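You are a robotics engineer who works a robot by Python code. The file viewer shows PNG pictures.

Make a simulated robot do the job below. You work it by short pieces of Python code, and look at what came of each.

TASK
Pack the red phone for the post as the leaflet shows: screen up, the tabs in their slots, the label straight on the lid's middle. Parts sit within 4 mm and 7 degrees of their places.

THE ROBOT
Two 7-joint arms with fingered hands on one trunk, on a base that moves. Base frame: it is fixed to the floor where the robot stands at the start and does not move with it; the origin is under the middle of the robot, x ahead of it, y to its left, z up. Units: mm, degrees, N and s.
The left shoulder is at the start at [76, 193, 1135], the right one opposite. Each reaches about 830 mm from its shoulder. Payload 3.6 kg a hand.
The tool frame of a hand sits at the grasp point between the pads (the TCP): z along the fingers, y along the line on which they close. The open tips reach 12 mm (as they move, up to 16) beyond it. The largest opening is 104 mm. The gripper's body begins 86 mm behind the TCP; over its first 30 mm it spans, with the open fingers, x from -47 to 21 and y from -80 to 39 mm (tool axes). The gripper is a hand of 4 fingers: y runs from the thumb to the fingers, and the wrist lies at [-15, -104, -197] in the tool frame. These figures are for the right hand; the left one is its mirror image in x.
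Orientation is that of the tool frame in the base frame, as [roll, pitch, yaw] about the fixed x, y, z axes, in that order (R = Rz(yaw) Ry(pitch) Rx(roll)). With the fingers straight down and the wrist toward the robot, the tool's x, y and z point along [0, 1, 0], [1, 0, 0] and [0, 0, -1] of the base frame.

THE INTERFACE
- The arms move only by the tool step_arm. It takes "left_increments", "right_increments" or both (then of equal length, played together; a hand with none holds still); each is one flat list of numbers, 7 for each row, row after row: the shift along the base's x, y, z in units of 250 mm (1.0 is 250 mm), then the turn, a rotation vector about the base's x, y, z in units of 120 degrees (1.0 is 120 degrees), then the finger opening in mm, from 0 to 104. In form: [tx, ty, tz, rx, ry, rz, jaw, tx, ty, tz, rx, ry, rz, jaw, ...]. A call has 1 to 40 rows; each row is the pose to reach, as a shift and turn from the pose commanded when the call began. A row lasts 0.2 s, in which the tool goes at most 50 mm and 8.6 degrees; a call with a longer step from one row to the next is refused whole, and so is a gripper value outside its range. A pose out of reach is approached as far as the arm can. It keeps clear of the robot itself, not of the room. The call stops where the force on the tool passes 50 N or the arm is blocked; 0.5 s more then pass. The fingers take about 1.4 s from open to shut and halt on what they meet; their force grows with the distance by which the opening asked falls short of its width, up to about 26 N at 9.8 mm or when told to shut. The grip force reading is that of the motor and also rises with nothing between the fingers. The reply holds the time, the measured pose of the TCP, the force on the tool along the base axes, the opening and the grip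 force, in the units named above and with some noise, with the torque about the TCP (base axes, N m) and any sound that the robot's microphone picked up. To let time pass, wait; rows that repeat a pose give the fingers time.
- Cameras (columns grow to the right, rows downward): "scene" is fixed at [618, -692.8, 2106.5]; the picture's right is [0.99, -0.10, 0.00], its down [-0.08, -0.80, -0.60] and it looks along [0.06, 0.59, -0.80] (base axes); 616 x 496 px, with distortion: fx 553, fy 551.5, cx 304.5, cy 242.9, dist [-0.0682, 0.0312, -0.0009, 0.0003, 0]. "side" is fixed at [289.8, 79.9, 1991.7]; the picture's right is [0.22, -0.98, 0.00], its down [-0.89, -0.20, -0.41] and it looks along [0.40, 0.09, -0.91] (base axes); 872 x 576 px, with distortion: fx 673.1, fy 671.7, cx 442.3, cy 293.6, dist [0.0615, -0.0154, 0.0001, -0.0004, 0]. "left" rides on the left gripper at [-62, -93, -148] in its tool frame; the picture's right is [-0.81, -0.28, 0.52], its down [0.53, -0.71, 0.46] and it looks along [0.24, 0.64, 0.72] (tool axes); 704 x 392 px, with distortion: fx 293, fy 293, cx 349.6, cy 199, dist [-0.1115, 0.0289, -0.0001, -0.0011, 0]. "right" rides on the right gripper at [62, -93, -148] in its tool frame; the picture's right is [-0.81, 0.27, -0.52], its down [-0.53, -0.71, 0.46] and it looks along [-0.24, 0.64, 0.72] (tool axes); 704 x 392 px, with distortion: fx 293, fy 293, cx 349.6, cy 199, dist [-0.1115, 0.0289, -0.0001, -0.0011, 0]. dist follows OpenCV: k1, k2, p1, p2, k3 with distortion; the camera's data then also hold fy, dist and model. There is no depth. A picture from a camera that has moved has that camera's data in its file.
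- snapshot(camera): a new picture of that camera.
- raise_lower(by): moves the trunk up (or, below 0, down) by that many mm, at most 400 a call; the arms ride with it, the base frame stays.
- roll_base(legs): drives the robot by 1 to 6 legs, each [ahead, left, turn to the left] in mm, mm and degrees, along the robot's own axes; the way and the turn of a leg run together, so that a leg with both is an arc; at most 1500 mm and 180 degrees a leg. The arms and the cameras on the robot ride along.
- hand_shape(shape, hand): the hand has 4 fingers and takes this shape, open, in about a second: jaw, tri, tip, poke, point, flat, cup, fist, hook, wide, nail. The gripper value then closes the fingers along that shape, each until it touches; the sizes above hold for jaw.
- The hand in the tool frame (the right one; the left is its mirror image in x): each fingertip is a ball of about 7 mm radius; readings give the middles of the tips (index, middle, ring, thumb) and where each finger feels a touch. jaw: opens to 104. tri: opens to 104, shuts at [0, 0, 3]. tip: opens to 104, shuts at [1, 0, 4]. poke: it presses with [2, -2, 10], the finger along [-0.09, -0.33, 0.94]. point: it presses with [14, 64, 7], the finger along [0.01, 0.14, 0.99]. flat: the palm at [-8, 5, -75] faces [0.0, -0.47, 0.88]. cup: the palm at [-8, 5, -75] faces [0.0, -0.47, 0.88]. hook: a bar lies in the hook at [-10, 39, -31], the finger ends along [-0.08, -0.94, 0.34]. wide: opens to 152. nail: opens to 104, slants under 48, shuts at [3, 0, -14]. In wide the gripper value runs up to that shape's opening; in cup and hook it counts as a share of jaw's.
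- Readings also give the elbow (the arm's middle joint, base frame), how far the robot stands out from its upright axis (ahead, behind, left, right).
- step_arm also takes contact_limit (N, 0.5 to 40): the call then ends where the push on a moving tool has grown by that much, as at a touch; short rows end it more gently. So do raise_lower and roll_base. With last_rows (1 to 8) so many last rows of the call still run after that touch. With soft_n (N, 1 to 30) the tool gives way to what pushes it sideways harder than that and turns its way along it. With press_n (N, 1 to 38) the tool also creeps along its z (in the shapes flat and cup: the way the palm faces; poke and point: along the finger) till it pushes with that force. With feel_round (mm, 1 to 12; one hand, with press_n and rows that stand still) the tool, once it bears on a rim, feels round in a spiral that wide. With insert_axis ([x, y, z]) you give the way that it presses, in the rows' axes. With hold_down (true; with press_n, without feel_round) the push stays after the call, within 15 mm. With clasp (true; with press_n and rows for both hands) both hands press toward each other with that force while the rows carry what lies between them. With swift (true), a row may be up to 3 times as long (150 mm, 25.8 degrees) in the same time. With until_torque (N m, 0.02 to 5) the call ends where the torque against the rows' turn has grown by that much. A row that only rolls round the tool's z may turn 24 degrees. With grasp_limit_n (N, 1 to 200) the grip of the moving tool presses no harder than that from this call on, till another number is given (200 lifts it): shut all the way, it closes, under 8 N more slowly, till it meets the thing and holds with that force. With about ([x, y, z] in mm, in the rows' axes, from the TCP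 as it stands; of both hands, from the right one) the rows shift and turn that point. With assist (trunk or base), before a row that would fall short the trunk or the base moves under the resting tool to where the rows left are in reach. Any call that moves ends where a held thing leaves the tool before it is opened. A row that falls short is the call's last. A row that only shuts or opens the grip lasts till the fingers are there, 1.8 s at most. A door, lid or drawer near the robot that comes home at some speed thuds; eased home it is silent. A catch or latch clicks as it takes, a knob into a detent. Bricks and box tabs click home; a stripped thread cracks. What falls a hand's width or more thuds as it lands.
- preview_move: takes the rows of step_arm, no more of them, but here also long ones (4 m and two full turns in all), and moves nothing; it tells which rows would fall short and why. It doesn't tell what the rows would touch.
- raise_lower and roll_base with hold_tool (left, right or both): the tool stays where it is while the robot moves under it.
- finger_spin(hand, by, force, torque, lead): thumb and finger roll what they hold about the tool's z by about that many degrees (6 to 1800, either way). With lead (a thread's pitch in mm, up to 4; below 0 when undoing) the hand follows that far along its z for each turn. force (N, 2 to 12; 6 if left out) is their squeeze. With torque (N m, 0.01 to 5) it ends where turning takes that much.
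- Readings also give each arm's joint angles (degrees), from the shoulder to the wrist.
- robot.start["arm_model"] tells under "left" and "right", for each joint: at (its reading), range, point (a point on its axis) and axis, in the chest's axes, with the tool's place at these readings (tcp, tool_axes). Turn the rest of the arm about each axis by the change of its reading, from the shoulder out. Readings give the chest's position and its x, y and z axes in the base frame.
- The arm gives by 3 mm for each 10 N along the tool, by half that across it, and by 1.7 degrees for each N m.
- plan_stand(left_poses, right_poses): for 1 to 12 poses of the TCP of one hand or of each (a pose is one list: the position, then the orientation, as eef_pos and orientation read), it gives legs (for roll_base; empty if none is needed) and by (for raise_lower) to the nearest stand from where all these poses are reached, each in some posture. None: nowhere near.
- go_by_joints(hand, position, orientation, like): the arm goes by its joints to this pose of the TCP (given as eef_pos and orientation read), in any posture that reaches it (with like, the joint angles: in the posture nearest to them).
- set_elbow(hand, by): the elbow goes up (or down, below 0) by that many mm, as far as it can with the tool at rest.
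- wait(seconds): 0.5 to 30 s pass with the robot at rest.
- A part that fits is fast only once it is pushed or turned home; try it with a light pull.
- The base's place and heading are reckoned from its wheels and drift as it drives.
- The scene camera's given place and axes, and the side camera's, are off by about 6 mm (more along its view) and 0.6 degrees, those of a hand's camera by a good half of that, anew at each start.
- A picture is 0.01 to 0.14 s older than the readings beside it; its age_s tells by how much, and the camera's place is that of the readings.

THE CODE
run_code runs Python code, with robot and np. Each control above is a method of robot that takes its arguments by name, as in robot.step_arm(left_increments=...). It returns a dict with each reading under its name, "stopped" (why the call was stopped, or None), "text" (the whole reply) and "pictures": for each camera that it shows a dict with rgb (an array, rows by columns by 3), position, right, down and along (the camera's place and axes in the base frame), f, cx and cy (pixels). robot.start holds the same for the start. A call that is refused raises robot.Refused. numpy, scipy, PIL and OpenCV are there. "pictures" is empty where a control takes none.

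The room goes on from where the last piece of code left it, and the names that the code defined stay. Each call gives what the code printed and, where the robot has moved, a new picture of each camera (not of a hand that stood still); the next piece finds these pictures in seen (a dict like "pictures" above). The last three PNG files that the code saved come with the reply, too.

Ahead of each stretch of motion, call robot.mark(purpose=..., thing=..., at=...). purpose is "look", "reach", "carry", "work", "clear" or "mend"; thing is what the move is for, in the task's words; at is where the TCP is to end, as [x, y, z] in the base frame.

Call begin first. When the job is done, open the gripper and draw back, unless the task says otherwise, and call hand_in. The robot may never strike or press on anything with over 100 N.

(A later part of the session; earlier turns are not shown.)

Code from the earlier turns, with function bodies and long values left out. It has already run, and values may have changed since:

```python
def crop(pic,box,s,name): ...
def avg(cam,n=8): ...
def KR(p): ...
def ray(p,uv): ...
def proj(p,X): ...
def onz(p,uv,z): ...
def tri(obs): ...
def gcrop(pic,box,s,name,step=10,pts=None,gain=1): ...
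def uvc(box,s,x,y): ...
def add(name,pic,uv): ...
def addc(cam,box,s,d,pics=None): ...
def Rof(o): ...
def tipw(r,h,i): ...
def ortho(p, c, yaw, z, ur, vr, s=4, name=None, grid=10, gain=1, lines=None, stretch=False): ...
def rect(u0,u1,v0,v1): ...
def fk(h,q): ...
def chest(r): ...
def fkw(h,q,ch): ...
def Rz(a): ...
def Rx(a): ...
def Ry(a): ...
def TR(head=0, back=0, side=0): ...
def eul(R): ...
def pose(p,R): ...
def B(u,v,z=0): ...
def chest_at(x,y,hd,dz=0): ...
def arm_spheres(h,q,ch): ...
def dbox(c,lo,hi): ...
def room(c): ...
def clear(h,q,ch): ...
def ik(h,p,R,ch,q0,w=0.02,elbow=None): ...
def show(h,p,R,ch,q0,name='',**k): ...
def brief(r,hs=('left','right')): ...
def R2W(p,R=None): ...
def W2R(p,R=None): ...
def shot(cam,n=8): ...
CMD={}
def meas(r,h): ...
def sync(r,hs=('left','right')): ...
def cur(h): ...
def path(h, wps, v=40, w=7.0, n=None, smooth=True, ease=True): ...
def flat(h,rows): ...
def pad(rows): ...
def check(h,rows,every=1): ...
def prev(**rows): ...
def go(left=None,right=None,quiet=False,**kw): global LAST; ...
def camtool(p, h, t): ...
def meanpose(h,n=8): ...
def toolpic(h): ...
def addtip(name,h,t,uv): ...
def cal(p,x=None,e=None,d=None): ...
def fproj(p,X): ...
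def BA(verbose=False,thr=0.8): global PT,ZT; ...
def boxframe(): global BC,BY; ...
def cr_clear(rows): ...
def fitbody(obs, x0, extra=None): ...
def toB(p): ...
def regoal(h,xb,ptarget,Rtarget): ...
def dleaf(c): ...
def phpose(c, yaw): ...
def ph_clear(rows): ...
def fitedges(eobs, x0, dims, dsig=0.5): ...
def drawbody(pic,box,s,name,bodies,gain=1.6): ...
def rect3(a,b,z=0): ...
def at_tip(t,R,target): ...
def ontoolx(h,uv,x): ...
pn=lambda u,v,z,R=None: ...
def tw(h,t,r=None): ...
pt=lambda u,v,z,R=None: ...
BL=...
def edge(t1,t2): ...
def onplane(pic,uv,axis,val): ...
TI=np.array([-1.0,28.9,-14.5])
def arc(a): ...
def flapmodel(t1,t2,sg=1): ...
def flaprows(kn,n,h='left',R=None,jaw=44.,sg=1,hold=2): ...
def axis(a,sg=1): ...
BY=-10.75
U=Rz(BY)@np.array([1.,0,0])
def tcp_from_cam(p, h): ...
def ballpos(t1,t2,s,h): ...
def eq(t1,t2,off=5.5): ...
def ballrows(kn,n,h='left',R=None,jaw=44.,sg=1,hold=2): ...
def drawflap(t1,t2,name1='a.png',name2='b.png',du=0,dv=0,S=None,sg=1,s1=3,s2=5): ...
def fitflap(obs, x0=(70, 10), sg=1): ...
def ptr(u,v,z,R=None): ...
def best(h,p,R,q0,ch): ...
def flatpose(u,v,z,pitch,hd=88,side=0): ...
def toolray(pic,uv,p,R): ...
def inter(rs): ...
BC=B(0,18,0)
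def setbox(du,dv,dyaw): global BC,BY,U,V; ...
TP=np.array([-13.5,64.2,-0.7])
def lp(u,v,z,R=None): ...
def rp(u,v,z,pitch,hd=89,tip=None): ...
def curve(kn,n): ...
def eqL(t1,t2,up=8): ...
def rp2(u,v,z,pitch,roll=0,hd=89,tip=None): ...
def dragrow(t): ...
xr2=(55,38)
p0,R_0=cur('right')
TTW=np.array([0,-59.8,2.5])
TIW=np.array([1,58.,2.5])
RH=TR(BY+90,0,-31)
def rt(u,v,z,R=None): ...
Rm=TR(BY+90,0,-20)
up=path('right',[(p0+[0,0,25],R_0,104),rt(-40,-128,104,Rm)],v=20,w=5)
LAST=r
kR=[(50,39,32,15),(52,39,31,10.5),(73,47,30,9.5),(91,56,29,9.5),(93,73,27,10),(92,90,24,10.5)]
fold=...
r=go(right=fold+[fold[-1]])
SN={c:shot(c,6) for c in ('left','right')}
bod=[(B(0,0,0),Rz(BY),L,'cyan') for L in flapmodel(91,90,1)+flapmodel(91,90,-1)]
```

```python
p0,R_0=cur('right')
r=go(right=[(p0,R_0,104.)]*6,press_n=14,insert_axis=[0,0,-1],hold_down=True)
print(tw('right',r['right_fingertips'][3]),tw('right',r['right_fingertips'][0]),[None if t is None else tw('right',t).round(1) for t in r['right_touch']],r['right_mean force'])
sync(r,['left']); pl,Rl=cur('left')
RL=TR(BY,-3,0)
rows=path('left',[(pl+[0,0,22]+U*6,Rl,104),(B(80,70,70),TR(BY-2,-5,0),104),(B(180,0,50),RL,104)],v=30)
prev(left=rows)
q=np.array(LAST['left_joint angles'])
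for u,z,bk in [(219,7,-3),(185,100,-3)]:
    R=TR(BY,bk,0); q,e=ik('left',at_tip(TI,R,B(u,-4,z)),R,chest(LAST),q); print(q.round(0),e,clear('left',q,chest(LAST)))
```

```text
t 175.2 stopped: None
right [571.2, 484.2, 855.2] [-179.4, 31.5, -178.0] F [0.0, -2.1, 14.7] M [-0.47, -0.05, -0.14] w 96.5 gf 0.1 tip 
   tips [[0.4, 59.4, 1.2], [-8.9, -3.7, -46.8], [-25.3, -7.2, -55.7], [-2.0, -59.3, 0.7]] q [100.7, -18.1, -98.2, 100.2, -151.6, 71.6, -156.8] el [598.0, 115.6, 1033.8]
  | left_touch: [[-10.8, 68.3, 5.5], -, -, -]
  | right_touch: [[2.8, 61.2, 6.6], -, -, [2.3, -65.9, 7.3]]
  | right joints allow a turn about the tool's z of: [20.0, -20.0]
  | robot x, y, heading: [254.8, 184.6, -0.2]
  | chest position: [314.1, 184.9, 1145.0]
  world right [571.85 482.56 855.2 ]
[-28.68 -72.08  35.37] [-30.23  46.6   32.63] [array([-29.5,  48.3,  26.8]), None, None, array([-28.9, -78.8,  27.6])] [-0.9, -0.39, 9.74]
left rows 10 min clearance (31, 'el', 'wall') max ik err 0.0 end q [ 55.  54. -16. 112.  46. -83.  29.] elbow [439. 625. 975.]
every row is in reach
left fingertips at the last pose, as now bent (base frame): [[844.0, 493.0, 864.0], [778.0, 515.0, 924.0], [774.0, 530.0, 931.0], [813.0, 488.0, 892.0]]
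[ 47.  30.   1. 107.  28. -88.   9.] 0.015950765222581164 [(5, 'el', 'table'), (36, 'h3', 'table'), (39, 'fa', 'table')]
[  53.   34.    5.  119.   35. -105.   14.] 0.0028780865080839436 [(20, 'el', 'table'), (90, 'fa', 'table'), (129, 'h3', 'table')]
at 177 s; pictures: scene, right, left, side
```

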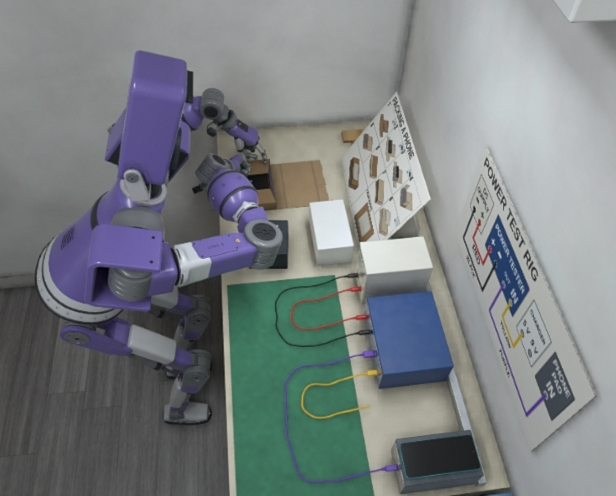

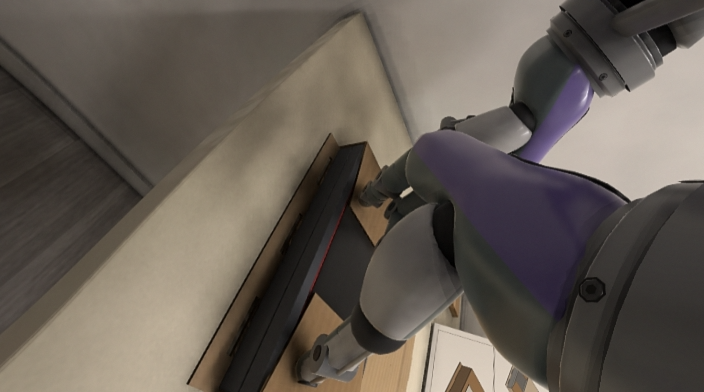

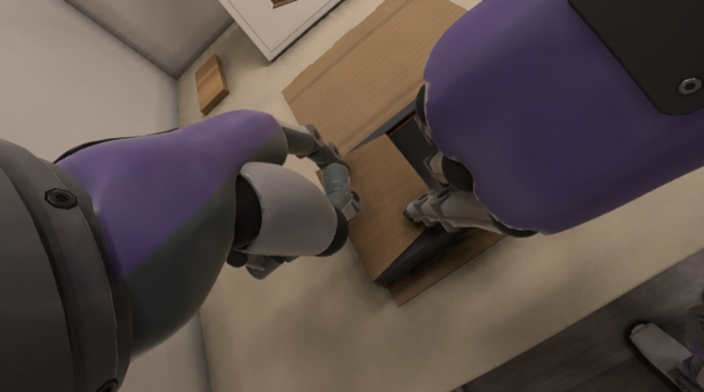

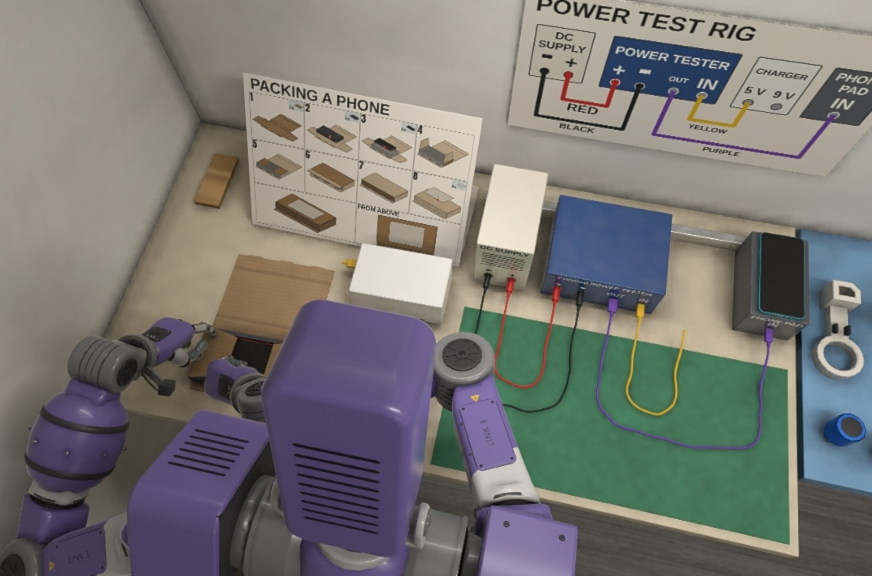

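```python
robot.mark(purpose='reach',thing='lid',at=[float(x) for x in W2R(at_tip(TI,RL,B(222,-4,7)),RL)[0]])
r=go(left=rows,quiet=True)
r=robot.hand_shape(shape='nail',hand='left'); LAST=r; CMD['left'][2]=104; sync(r,['left']); brief(r)
print(clear('left',np.array(r['left_joint angles']),chest(r)), toB(meas(r,'left')[0]))
SN={c:shot(c,6) for c in ('left','right','side')}
ortho(SN['left'],BC,BY,ZT,(60,270),(-130,130),4,'a.png',lines=BL,gain=1.6);
drawbody(SN['right'],(150,60,520,392),3,'b.png',bod)
```

```text
t 181.3 stopped: None
left [781.1, 506.7, 866.7] [-176.0, 0.1, 91.6] F [-0.9, -0.6, 0.1] M [-0.01, 0.01, -0.03] w 98.7 gf 0.2 nail 
   tips [[0.3, 58.4, 1.7], [9.1, -4.0, -48.1], [24.6, -8.0, -56.0], [-1.6, -53.9, 3.0]] q [57.7, 58.2, -21.0, 110.6, 49.3, -79.6, 30.9] el [436.1, 634.4, 991.3]
right [571.0, 484.3, 855.2] [-179.4, 31.5, -178.0] F [-1.2, -3.3, 13.8] M [-0.46, -0.01, -0.18] w 94.2 gf 0.1 tip 
   tips [[0.4, 59.4, 1.2], [-8.9, -3.7, -46.8], [-25.3, -7.2, -55.7], [-2.3, -58.8, -0.4]] q [100.8, -18.1, -98.1, 100.2, -151.5, 71.7, -156.9] el [598.0, 115.6, 1033.8]
  | right_touch: [[2.9, 62.1, 6.5], -, -, [1.7, -65.4, 6.7]]
  | robot x, y, heading: [254.7, 184.6, -0.2]
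  | chest position: [314.6, 186.3, 1144.9]
[(69, 'el', 'wall'), (88, 'h3', 'table'), (107, 'el', 'table')] [179.87   3.11  45.9 ]
at 184 s; pictures: scene, left, side, a.png, b.png
```

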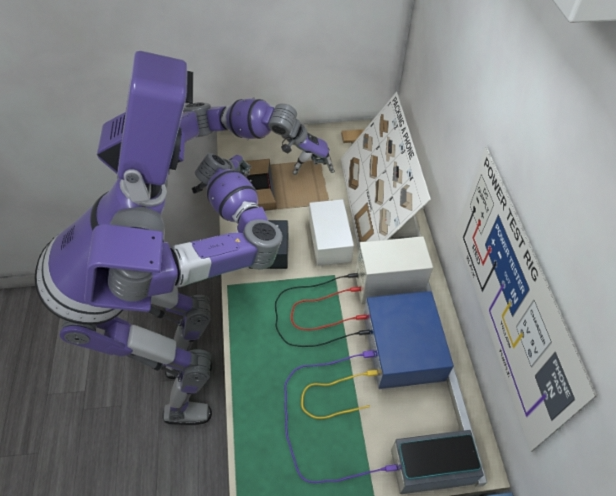

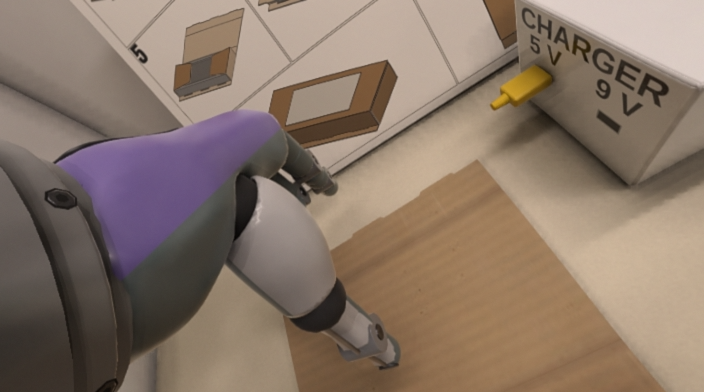

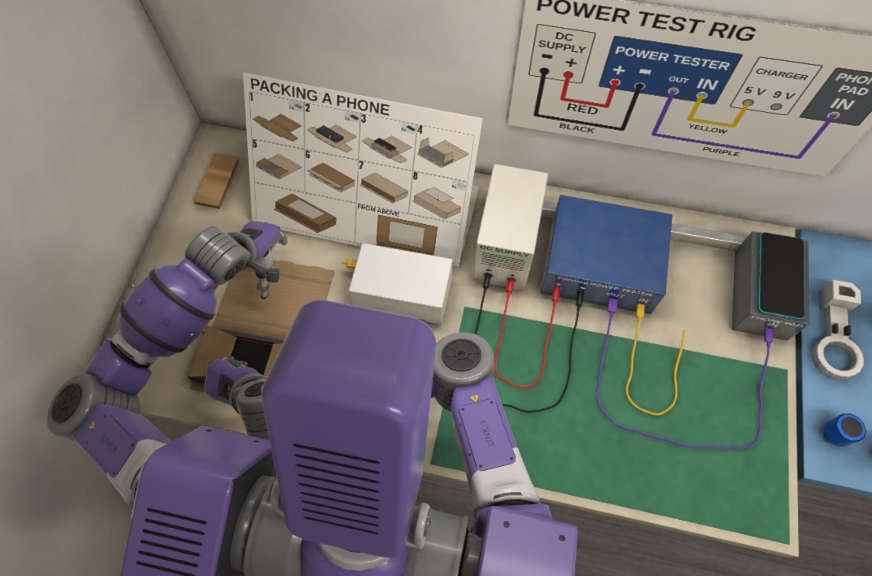

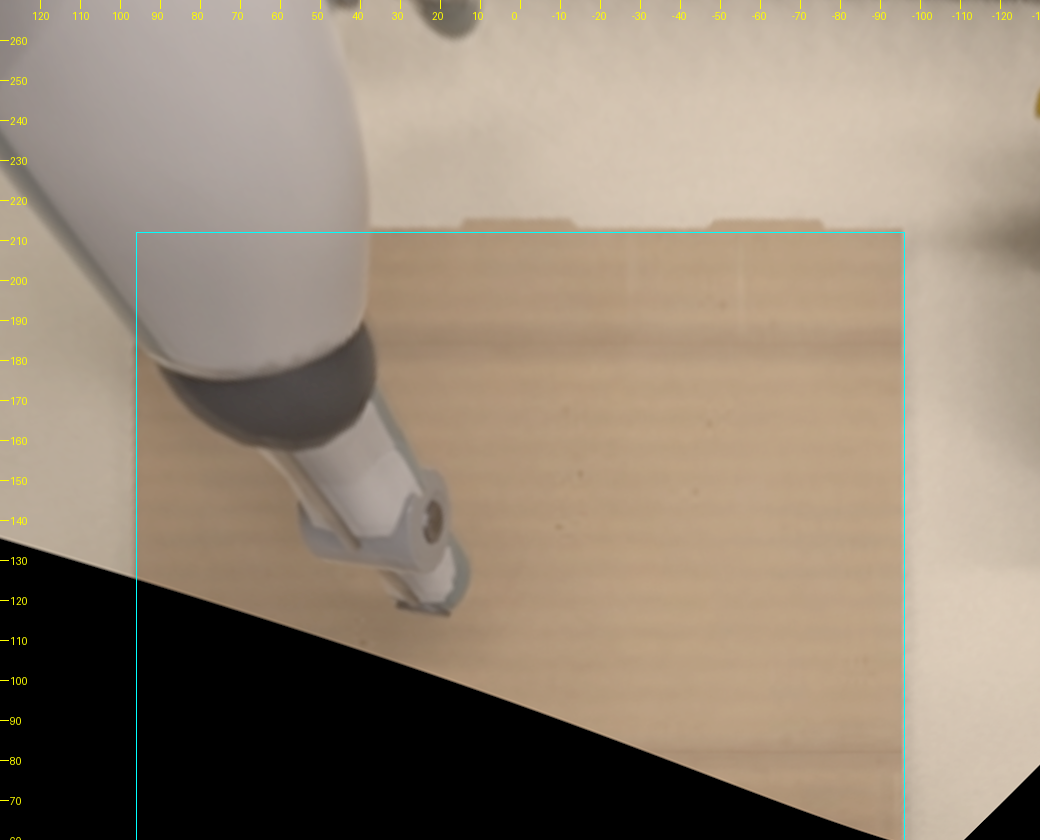

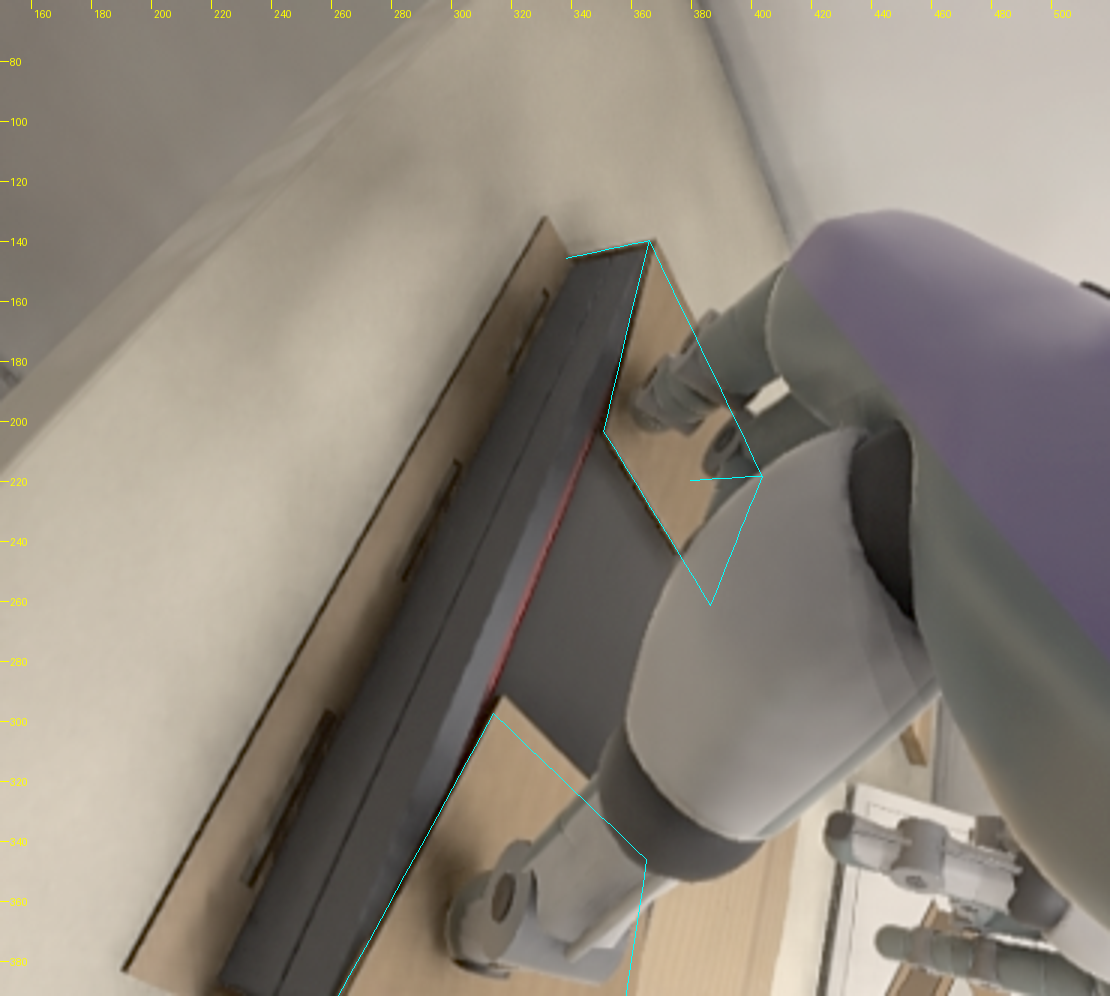

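```python
RL=TR(BY,-4.5,0)
def li(u,v,z,R=None,j=44.): R=RL if R is None else R; return (at_tip(TI,R,B(u,v,z)),R,j)
rows=path('left',[li(218,-20,48),li(223,-28,26),li(223,-28,14)],v=10)+[li(223,-28,10.5),li(223,-28,9)]
robot.mark(purpose='reach',thing='lid',at=[float(x) for x in W2R(*li(217,-28,7)[:2])[0]])
r=go(left=rows); print(tw('left',TI))
p0,R_0=cur('left')
rows=[(p0-U*d,R_0,44.) for d in (0,0,0,1.5,3,4.5,6,7,7,7,7)]
r=go(left=rows,press_n=2.5,insert_axis=[0,0,-1])
print(r['left_mean force'],tw('left',TI), tw('left',r['left_fingertips'][0]), tw('left',r['left_fingertips'][3]),[None if t is None else tw('left',t).round(1) for t in r.get('left_touch',[])])
SN={c:shot(c,8) for c in ('left',)}
gcrop(SN['left'],(280,160,400,260),9,'a.png',gain=2)
```

```text
t 187.0 stopped: None
left [795.4, 475.9, 817.3] [-175.6, 0.0, 92.0] F [0.4, 0.3, 0.1] M [0.02, -0.01, -0.01] w 43.4 gf 0.0 nail 
   tips [[-0.8, 29.2, -13.2], [8.7, -4.3, -47.3], [25.1, -7.5, -55.1], [-1.5, -30.2, -13.9]] q [57.8, 51.1, -26.6, 106.8, 40.9, -77.3, 32.8] el [451.5, 609.8, 963.1]
  | right_touch: [[3.3, 61.5, 6.0], -, -, [2.2, -66.5, 7.7]]
  | left joints allow a turn about the tool's z of: [140.0, -10.0]
  | robot x, y, heading: [254.7, 184.6, -0.2]
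  | chest position: [314.6, 186.4, 1144.9]
  world left [796.04 474.07 817.3 ]
[223.13 -29.02   8.74]
t 189.7 stopped: None
left [789.0, 475.6, 816.9] [-175.8, 0.0, 92.2] F [1.5, 0.4, 2.4] M [0.02, -0.06, 0.0] w 44.2 gf 0.1 nail 
   tips [[-0.8, 29.2, -13.2], [8.7, -4.3, -47.3], [25.1, -7.5, -55.1], [-0.5, -29.8, -14.6]] q [56.3, 51.8, -26.1, 108.3, 40.6, -76.8, 33.7] el [446.8, 616.2, 962.4]
  | left_touch: [[-2.9, 25.7, -6.4], -, -, -]
  | right_touch: [[3.1, 61.3, 5.4], -, -, [2.3, -66.3, 6.3]]
  | left joints allow a turn about the tool's z of: [180.0, 0.0]
  | robot x, y, heading: [254.7, 184.6, -0.2]
  | chest position: [314.6, 186.3, 1144.9]
  world left [789.64 473.77 816.9 ]
[1.45, 0.92, 3.1] [216.68 -29.01   8.44] [216.88 -28.81   7.12] [158.14 -28.92  12.84] [array([212.9, -30.9,   0.6]), None, None, None]
at 191 s; pictures: scene, left, side, a.png
```

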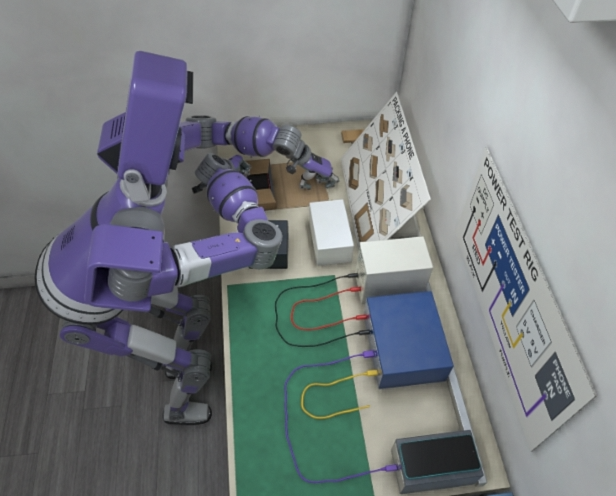

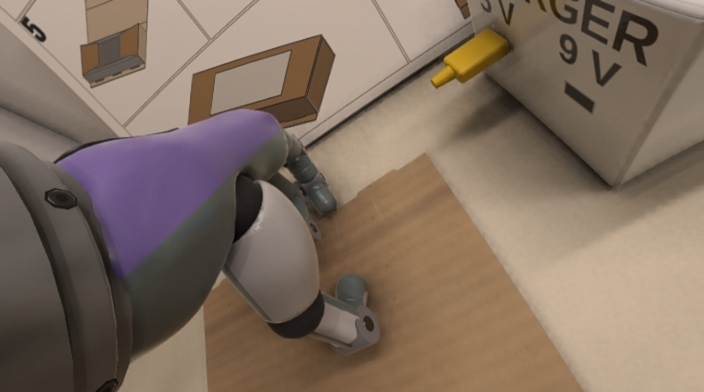

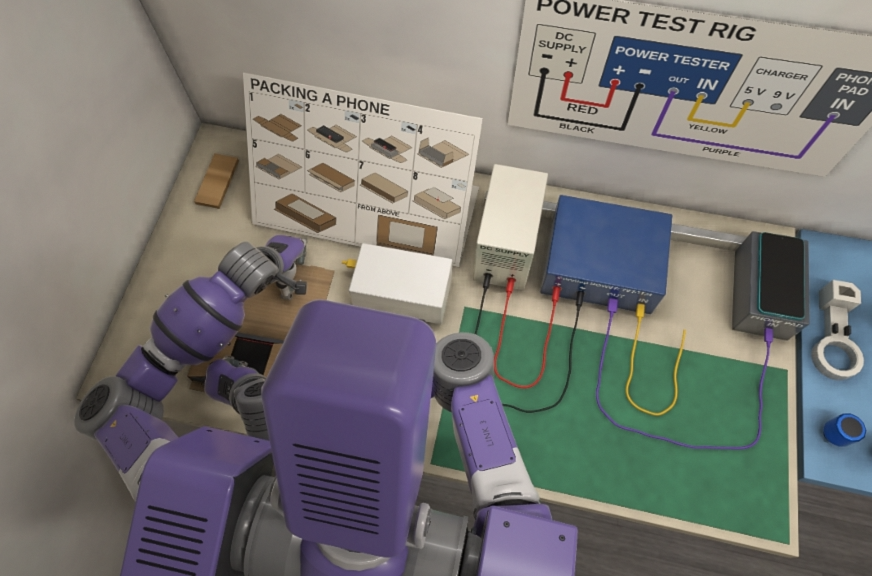

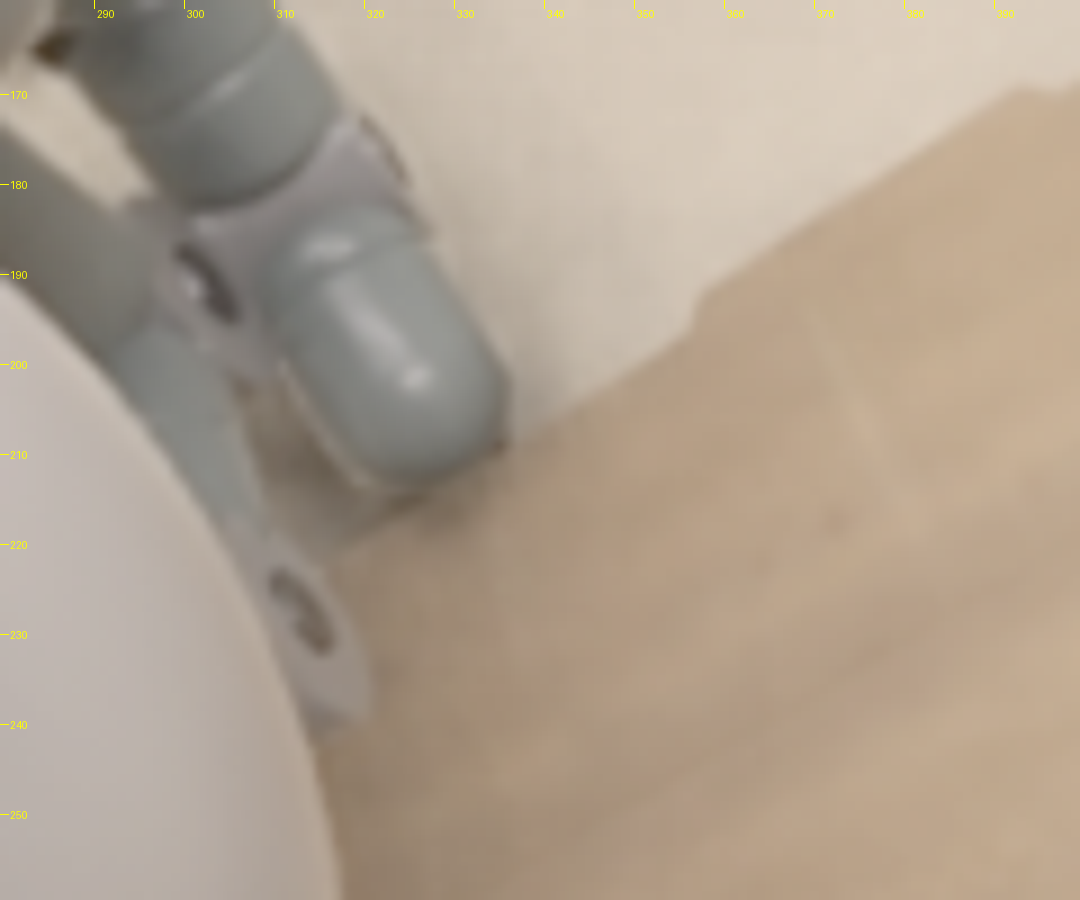

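```python
def axu(a): return [float(x) for x in -(U*np.cos(np.radians(a))+np.array([0,0,np.sin(np.radians(a))]))]
p0,R_0=cur('left')
robot.mark(purpose='work',thing='lid',at=[float(x) for x in W2R(*li(182,-28,102)[:2])[0]])
r=go(left=[(p0,R_0,44.)]*4,press_n=6,insert_axis=axu(10))
print(r['left_mean force'],tw('left',TI), tw('left',r['left_fingertips'][0]),[None if t is None else tw('left',t).round(1) for t in r.get('left_touch',[])])
SN={c:shot(c,8) for c in ('left',)}
gcrop(SN['left'],(280,160,400,260),9,'a.png',gain=2)
```

```text
t 192.4 stopped: None
left [787.4, 474.4, 815.1] [-176.0, 0.2, 92.1] F [4.9, -1.7, 3.1] M [0.01, -0.08, -0.07] w 46.3 gf 0.1 nail 
   tips [[-0.9, 31.2, -13.5], [8.7, -4.3, -47.3], [25.1, -7.5, -55.1], [-0.5, -29.8, -14.6]] q [55.8, 52.2, -25.9, 108.8, 40.8, -76.6, 33.8] el [444.6, 618.6, 964.4]
  | left_touch: [[1.1, 26.6, -7.2], -, -, -]
  | right_touch: [[1.7, 60.9, 5.9], -, -, [2.0, -66.2, 6.6]]
  | left joints allow a turn about the tool's z of: [180.0, 0.0]
  | robot x, y, heading: [254.8, 184.6, -0.2]
  | chest position: [314.8, 186.2, 1144.9]
  world left [788.04 472.58 815.1 ]
[3.3, -0.66, 2.75] [215.   -30.17   6.75] [217.22 -30.06   5.59] [array([212.2, -28.1,  -0.4]), None, None, None]
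at 194 s; pictures: scene, side, a.png
```

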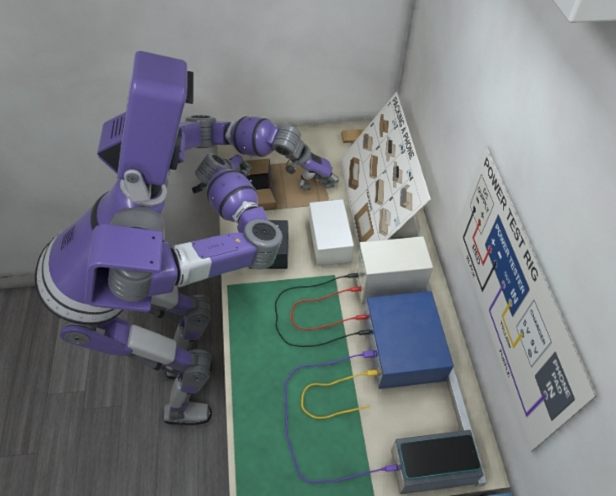

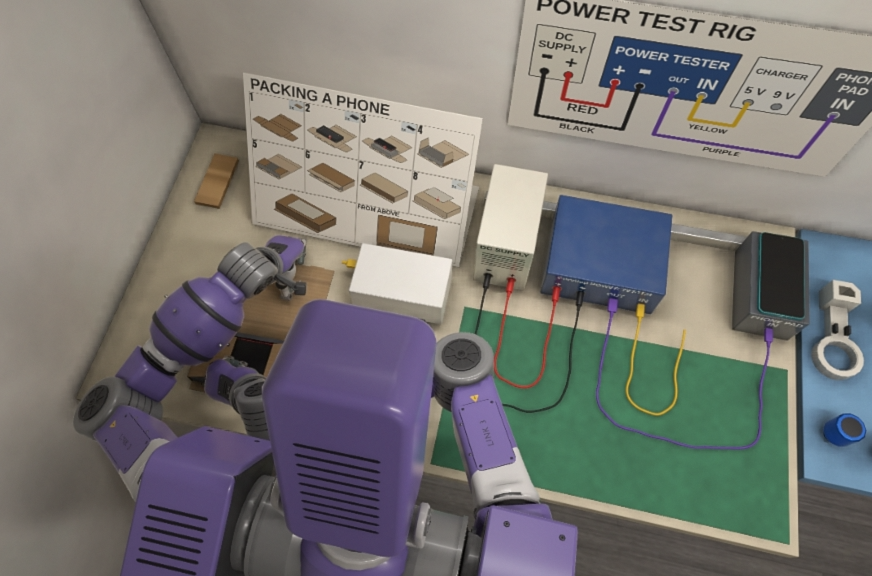

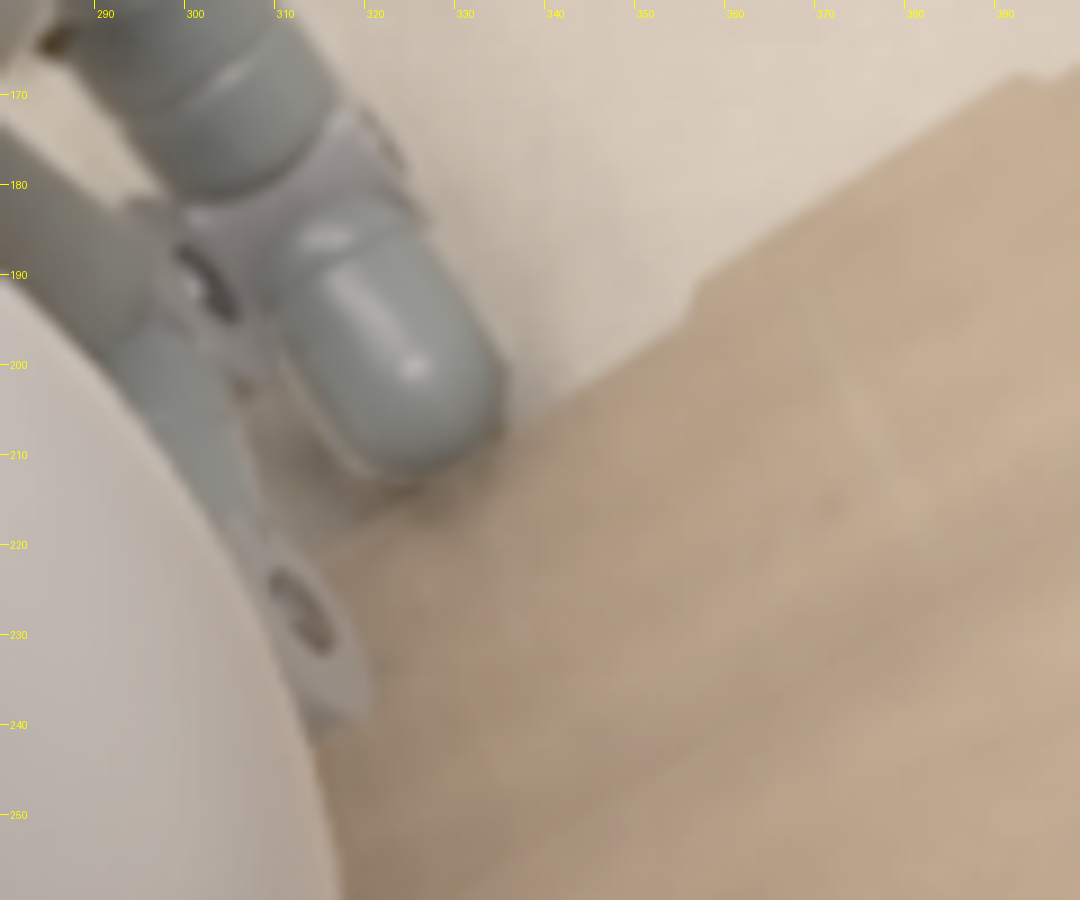

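```python
L1,L2,L3=31.5,103.,28.5
def lidpts(t1,t2,t3):
    a=np.radians([t1,t1+t2,t1+t2+t3]); P=[np.array([50.,0])]
    for L,b in zip((L1,L2,L3),a): P.append(P[-1]+L*np.array([np.cos(b),np.sin(b)]))
    return np.array(P)
def lidmodel(t1,t2,t3):
    P=lidpts(t1,t2,t3)
    return [[(p[0],96,p[1]) for p in P]+[(p[0],-96,p[1]) for p in P[::-1]]]+[[(p[0],96,p[1]),(p[0],-96,p[1])] for p in P[1:3]]
def drawlid(pic,box,s,name,t,extra=[],gain=1.6): drawbody(pic,box,s,name,[(B(0,0,0),Rz(BY),L,'cyan') for L in lidmodel(*t)]+extra,gain=gain)
p0,R_0=cur('left')
kn=np.array([(0,0,0),(2,6,2),(4,14,3),(6,24,4),(8,33,4)],float)
ts=np.cumsum(np.r_[.3,.4,.6,.8,np.ones(14),.7,.4]); ts=ts/ts[-1]*4
e0=lidpts(0,0,0)[-1]; rows=[(p0+[0,0,.4],R_0,44.)]*2
for t in ts:
    e=lidpts(*[np.interp(t,range(5),kn[:,i]) for i in range(3)])[-1]-e0
    rows.append((p0+U*e[0]+[0,0,e[1]+1],R_0,44.))
rows+=[rows[-1]]
prev(left=rows)
r=go(left=rows,press_n=7.5,insert_axis=axu(16))
print(r.get('left_mean force'),tw('left',TI), [None if t is None else tw('left',t).round(1) for t in r.get('left_touch',[])])
SN={c:shot(c,6) for c in ('left','right','scene')}
drawlid(SN['left'],(180,60,704,392),2.3,'a.png',(8,33,4)); drawlid(SN['scene'],(230,110,360,230),7,'b.png',(8,33,4))
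```

```text
left rows 23 min clearance (37, 'h3', 'table') max ik err 0.0 end q [ 61.  58. -20. 121.  50. -90.  38.] elbow [446. 637. 999.]
every row is in reach
left fingertips at the last pose, as now bent (base frame): [[782.0, 474.0, 919.0], [751.0, 483.0, 955.0], [748.0, 499.0, 963.0], [723.0, 472.0, 925.0]]
t 201.0 stopped: None
left [754.9, 475.2, 908.0] [-175.6, 0.0, 92.1] F [2.2, -0.3, 0.5] M [0.0, -0.01, 0.0] w 43.4 gf 0.0 nail 
   tips [[-0.8, 27.5, -14.6], [8.7, -4.3, -47.3], [25.1, -7.5, -55.1], [-0.5, -29.8, -14.6]] q [61.0, 57.8, -19.9, 120.1, 50.5, -90.0, 37.6] el [445.9, 637.6, 994.6]
  | left_touch: [[-2.7, 24.6, -5.5], -, -, -]
  | right_touch: [[2.7, 61.0, 6.4], -, -, [1.1, -66.5, 7.2]]
  | left joints allow a turn about the tool's z of: [200.0, -130.0]
  | robot x, y, heading: [254.7, 184.6, -0.2]
  | chest position: [314.6, 186.4, 1144.9]
  world left [755.54 473.4  908.  ]
None [182.63 -28.39  99.44] [array([177.7, -30.1,  90.8]), None, None, None]
at 204 s; pictures: scene, left, side, a.png, b.png
```

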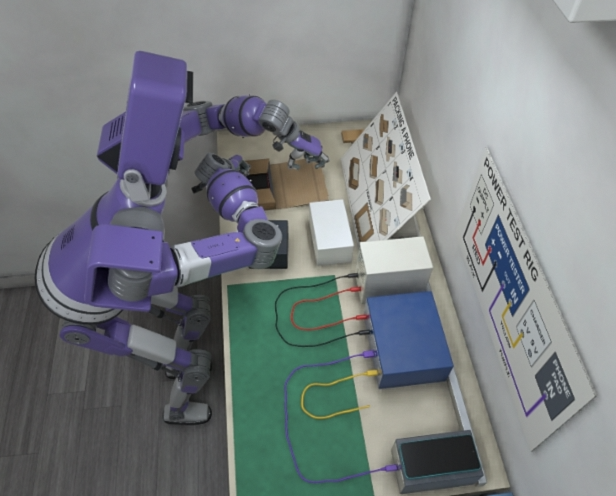

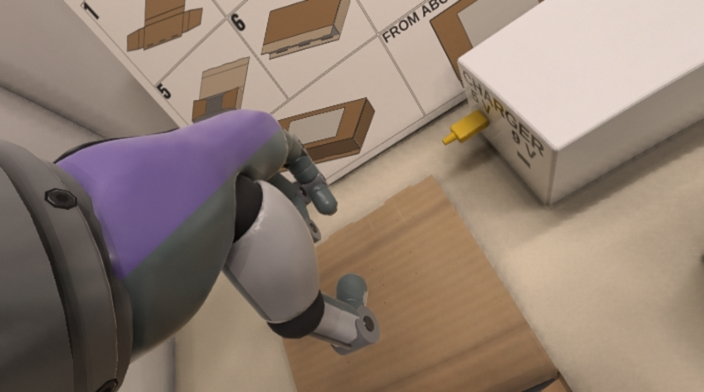

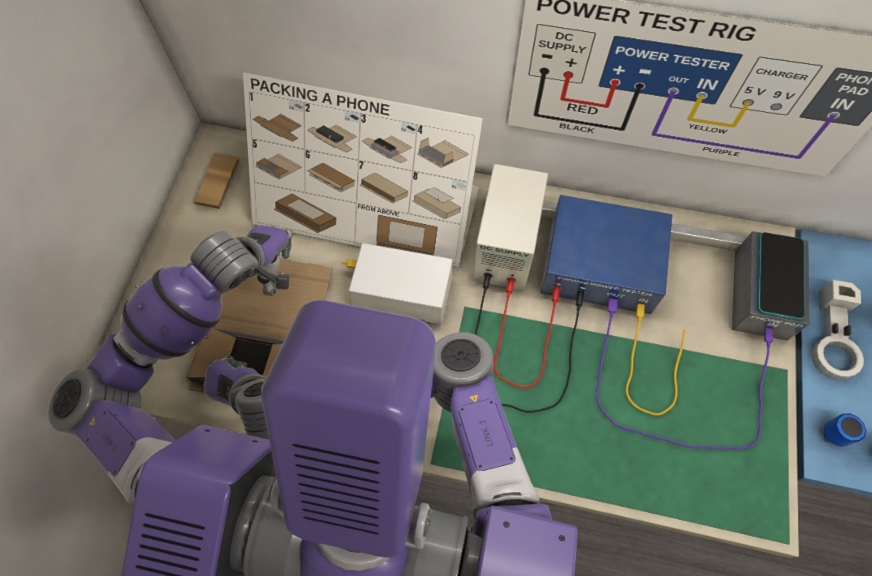

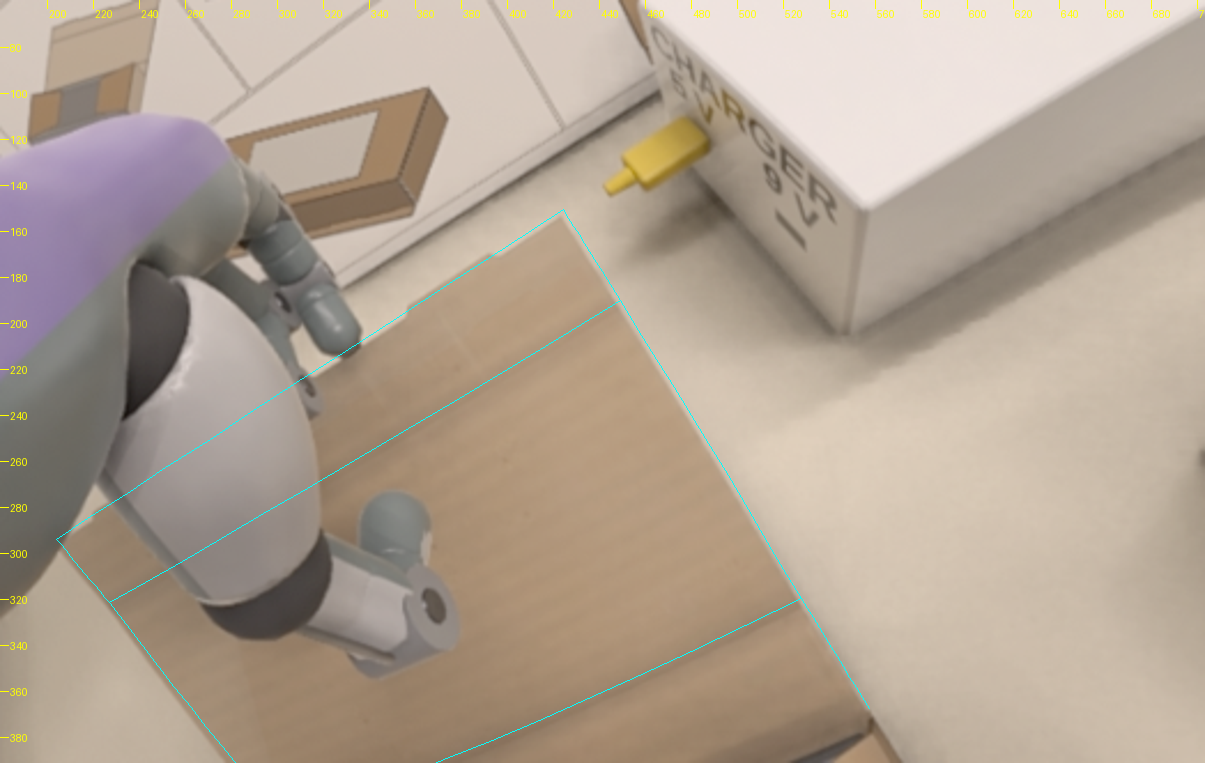

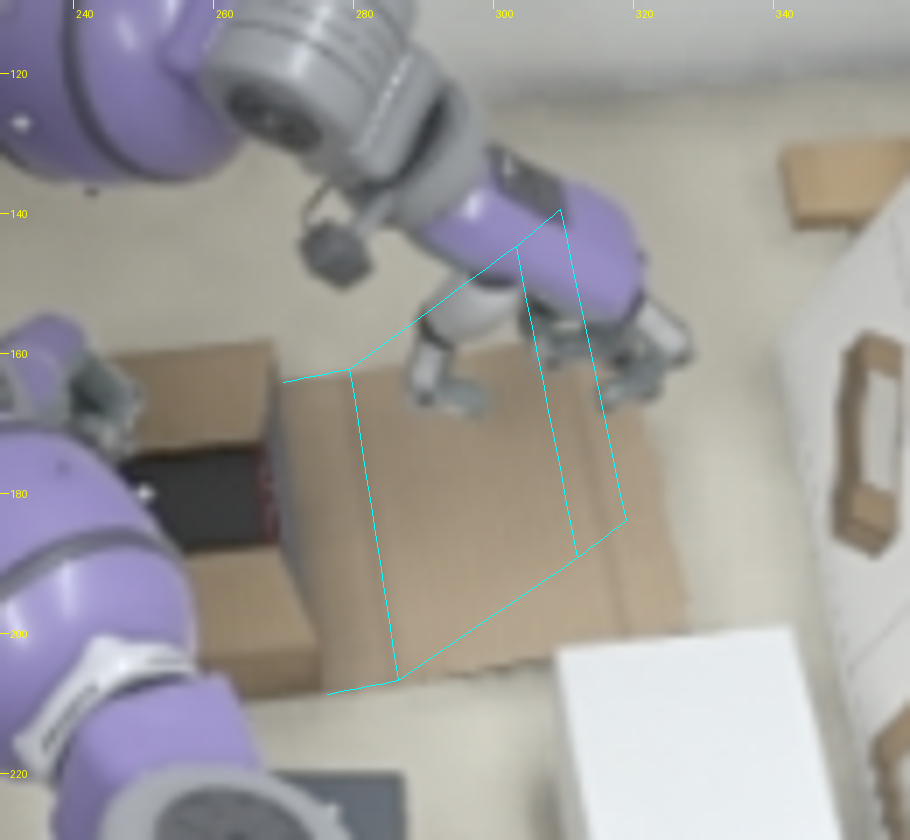

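```python
SN={c:shot(c,6) for c in ('left','right','scene','side')}
ex=[(B(0,0,0),Rz(BY),lidmodel(0,0,0)[0],'yellow')]
drawlid(SN['left'],(250,120,600,392),3.3,'a.png',(0,7,0),ex); drawlid(SN['scene'],(260,140,350,220),10,'b.png',(0,7,0),ex)
drawlid(SN['right'],(330,200,560,392),5,'c.png',(0,7,0),ex)
```

```text
at 210 s; pictures: a.png, b.png, c.png
```

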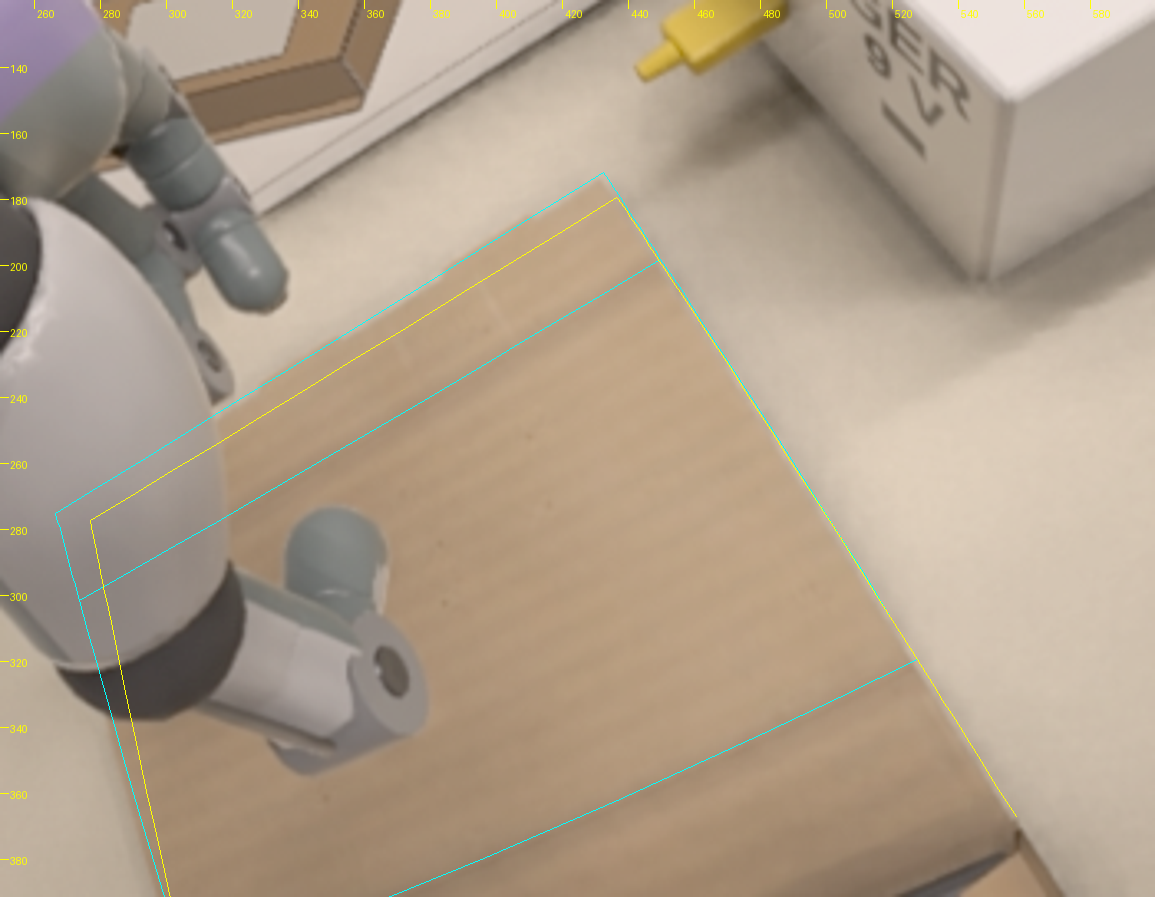

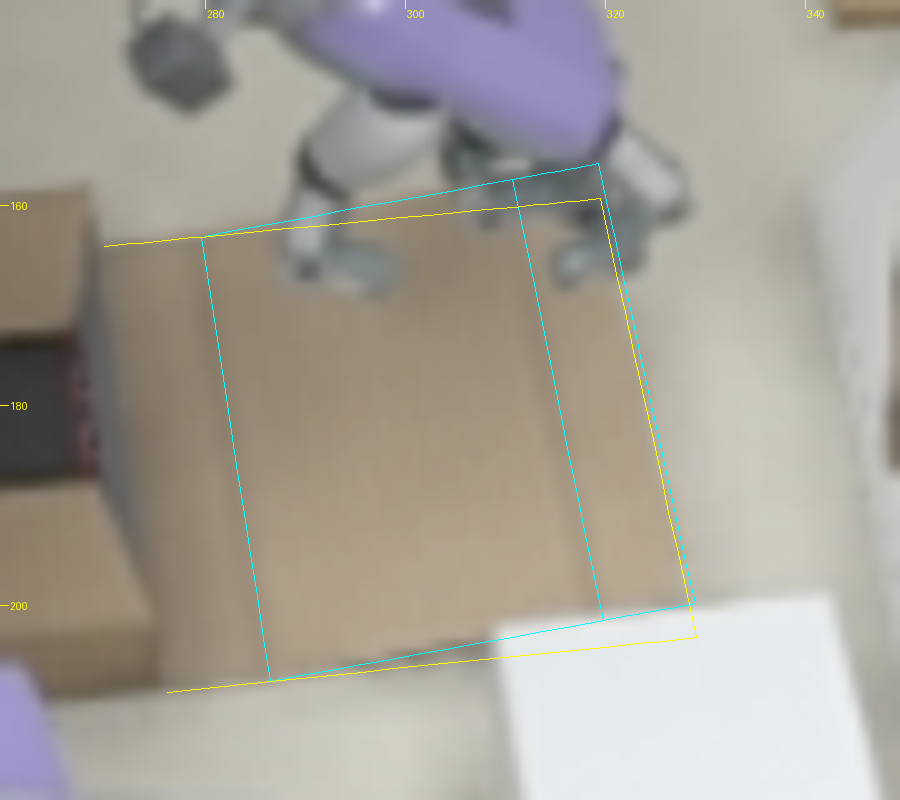

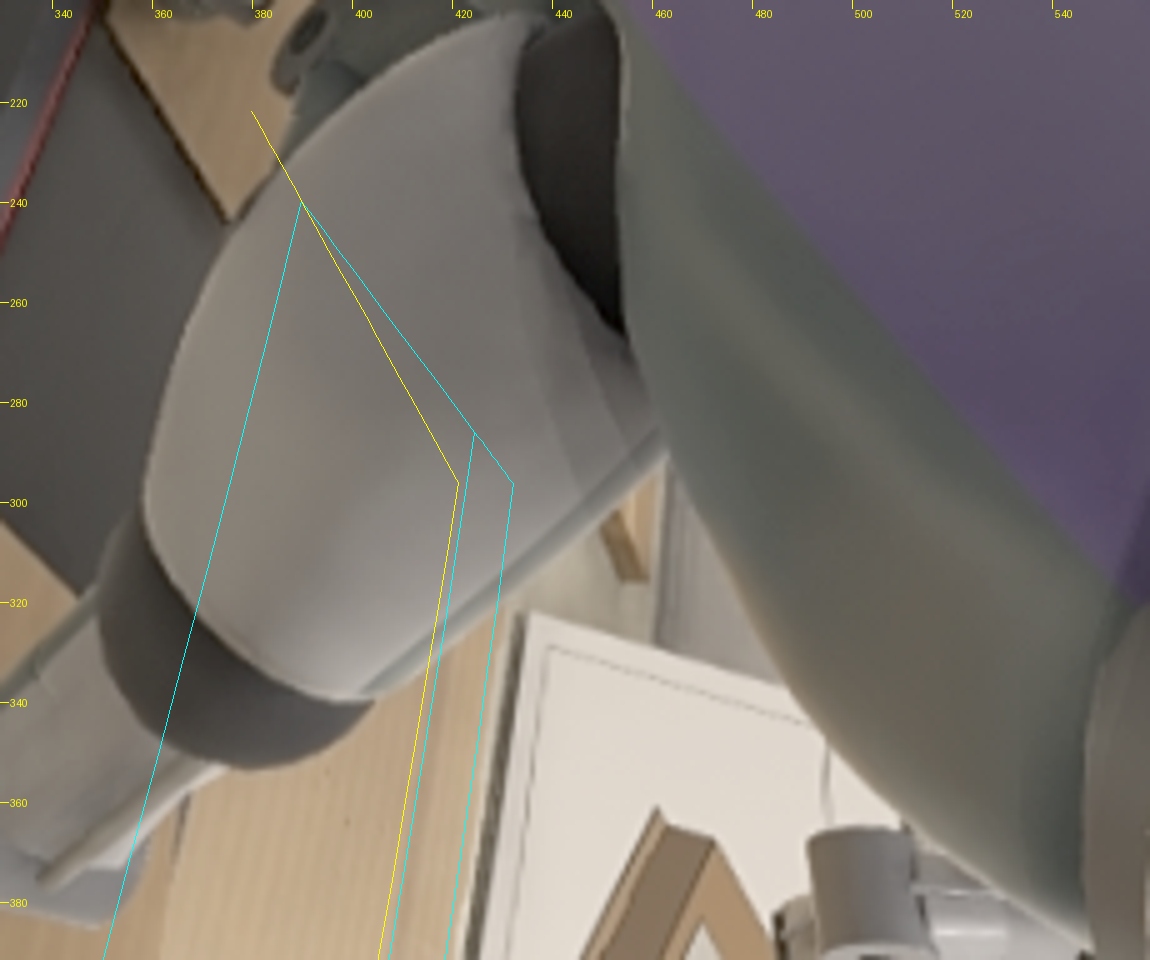

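```python
setbox(-1,1,0)
robot.mark(purpose='reach',thing='lid',at=[float(x) for x in W2R(*lp(221,68,8.5,TR(BY-10,-8,0))[:2])[0]])
r=robot.hand_shape(shape='point',hand='left'); LAST=r; CMD['left'][2]=104; sync(r,['left'])
TP=np.array([-13.3,63.5,0])
RD=TR(BY-10,-8,0)
print(tw('left',TP))
rows=path('left',[lp(222,30,60,TR(BY-6,-6,0)),lp(226,66,30,RD),lp(225,68,14,RD)],v=22)+[lp(224,68,10,RD),lp(223,68,8.8,RD),lp(222.5,68,8.6,RD)]
prev(left=rows)
r=go(left=rows); print(tw('left',TP))
SN={c:shot(c,4) for c in ('left','right')}
drawlid(SN['left'],(250,60,600,330),3.3,'a.png',(0,6.8,0)); drawlid(SN['right'],(380,200,600,392),5,'b.png',(0,6.8,0))
```

```text
[601.05 497.25 820.8 ] 1.7500000000000007
[216.58 -41.4   81.92]
left rows 11 min clearance (47, 'el', 'wall') max ik err 0.0 end q [ 48.  65. -13.  98.  65. -70.   5.] elbow [ 403.  659. 1013.]
every row is in reach
left fingertips at the last pose, as now bent (base frame): [[820.0, 572.0, 830.0], [763.0, 605.0, 897.0], [763.0, 620.0, 903.0], [792.0, 572.0, 861.0]]
t 215.5 stopped: None
left [760.9, 596.8, 838.9] [-172.2, 0.1, 81.8] F [0.7, 0.3, -0.1] M [0.02, 0.01, 0.0] w 0.1 gf 0.0 point 
   tips [[-13.8, 62.9, 0.7], [10.0, -7.4, -57.2], [24.3, -9.6, -63.4], [-18.7, 30.5, -27.1]] q [48.2, 65.6, -12.8, 97.7, 65.3, -69.8, 4.9] el [400.3, 662.2, 1014.8]
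  | right_touch: [[3.0, 60.7, 5.9], -, -, [1.5, -65.2, 6.7]]
  | left joints allow a turn about the tool's z of: [100.0, -80.0]
  | robot x, y, heading: [254.7, 184.6, -0.2]
  | chest position: [314.5, 186.6, 1144.9]
  world left [761.65 595.   838.9 ]
[223.15  68.76   9.5 ]
at 217 s; pictures: scene, left, side, a.png, b.png
```

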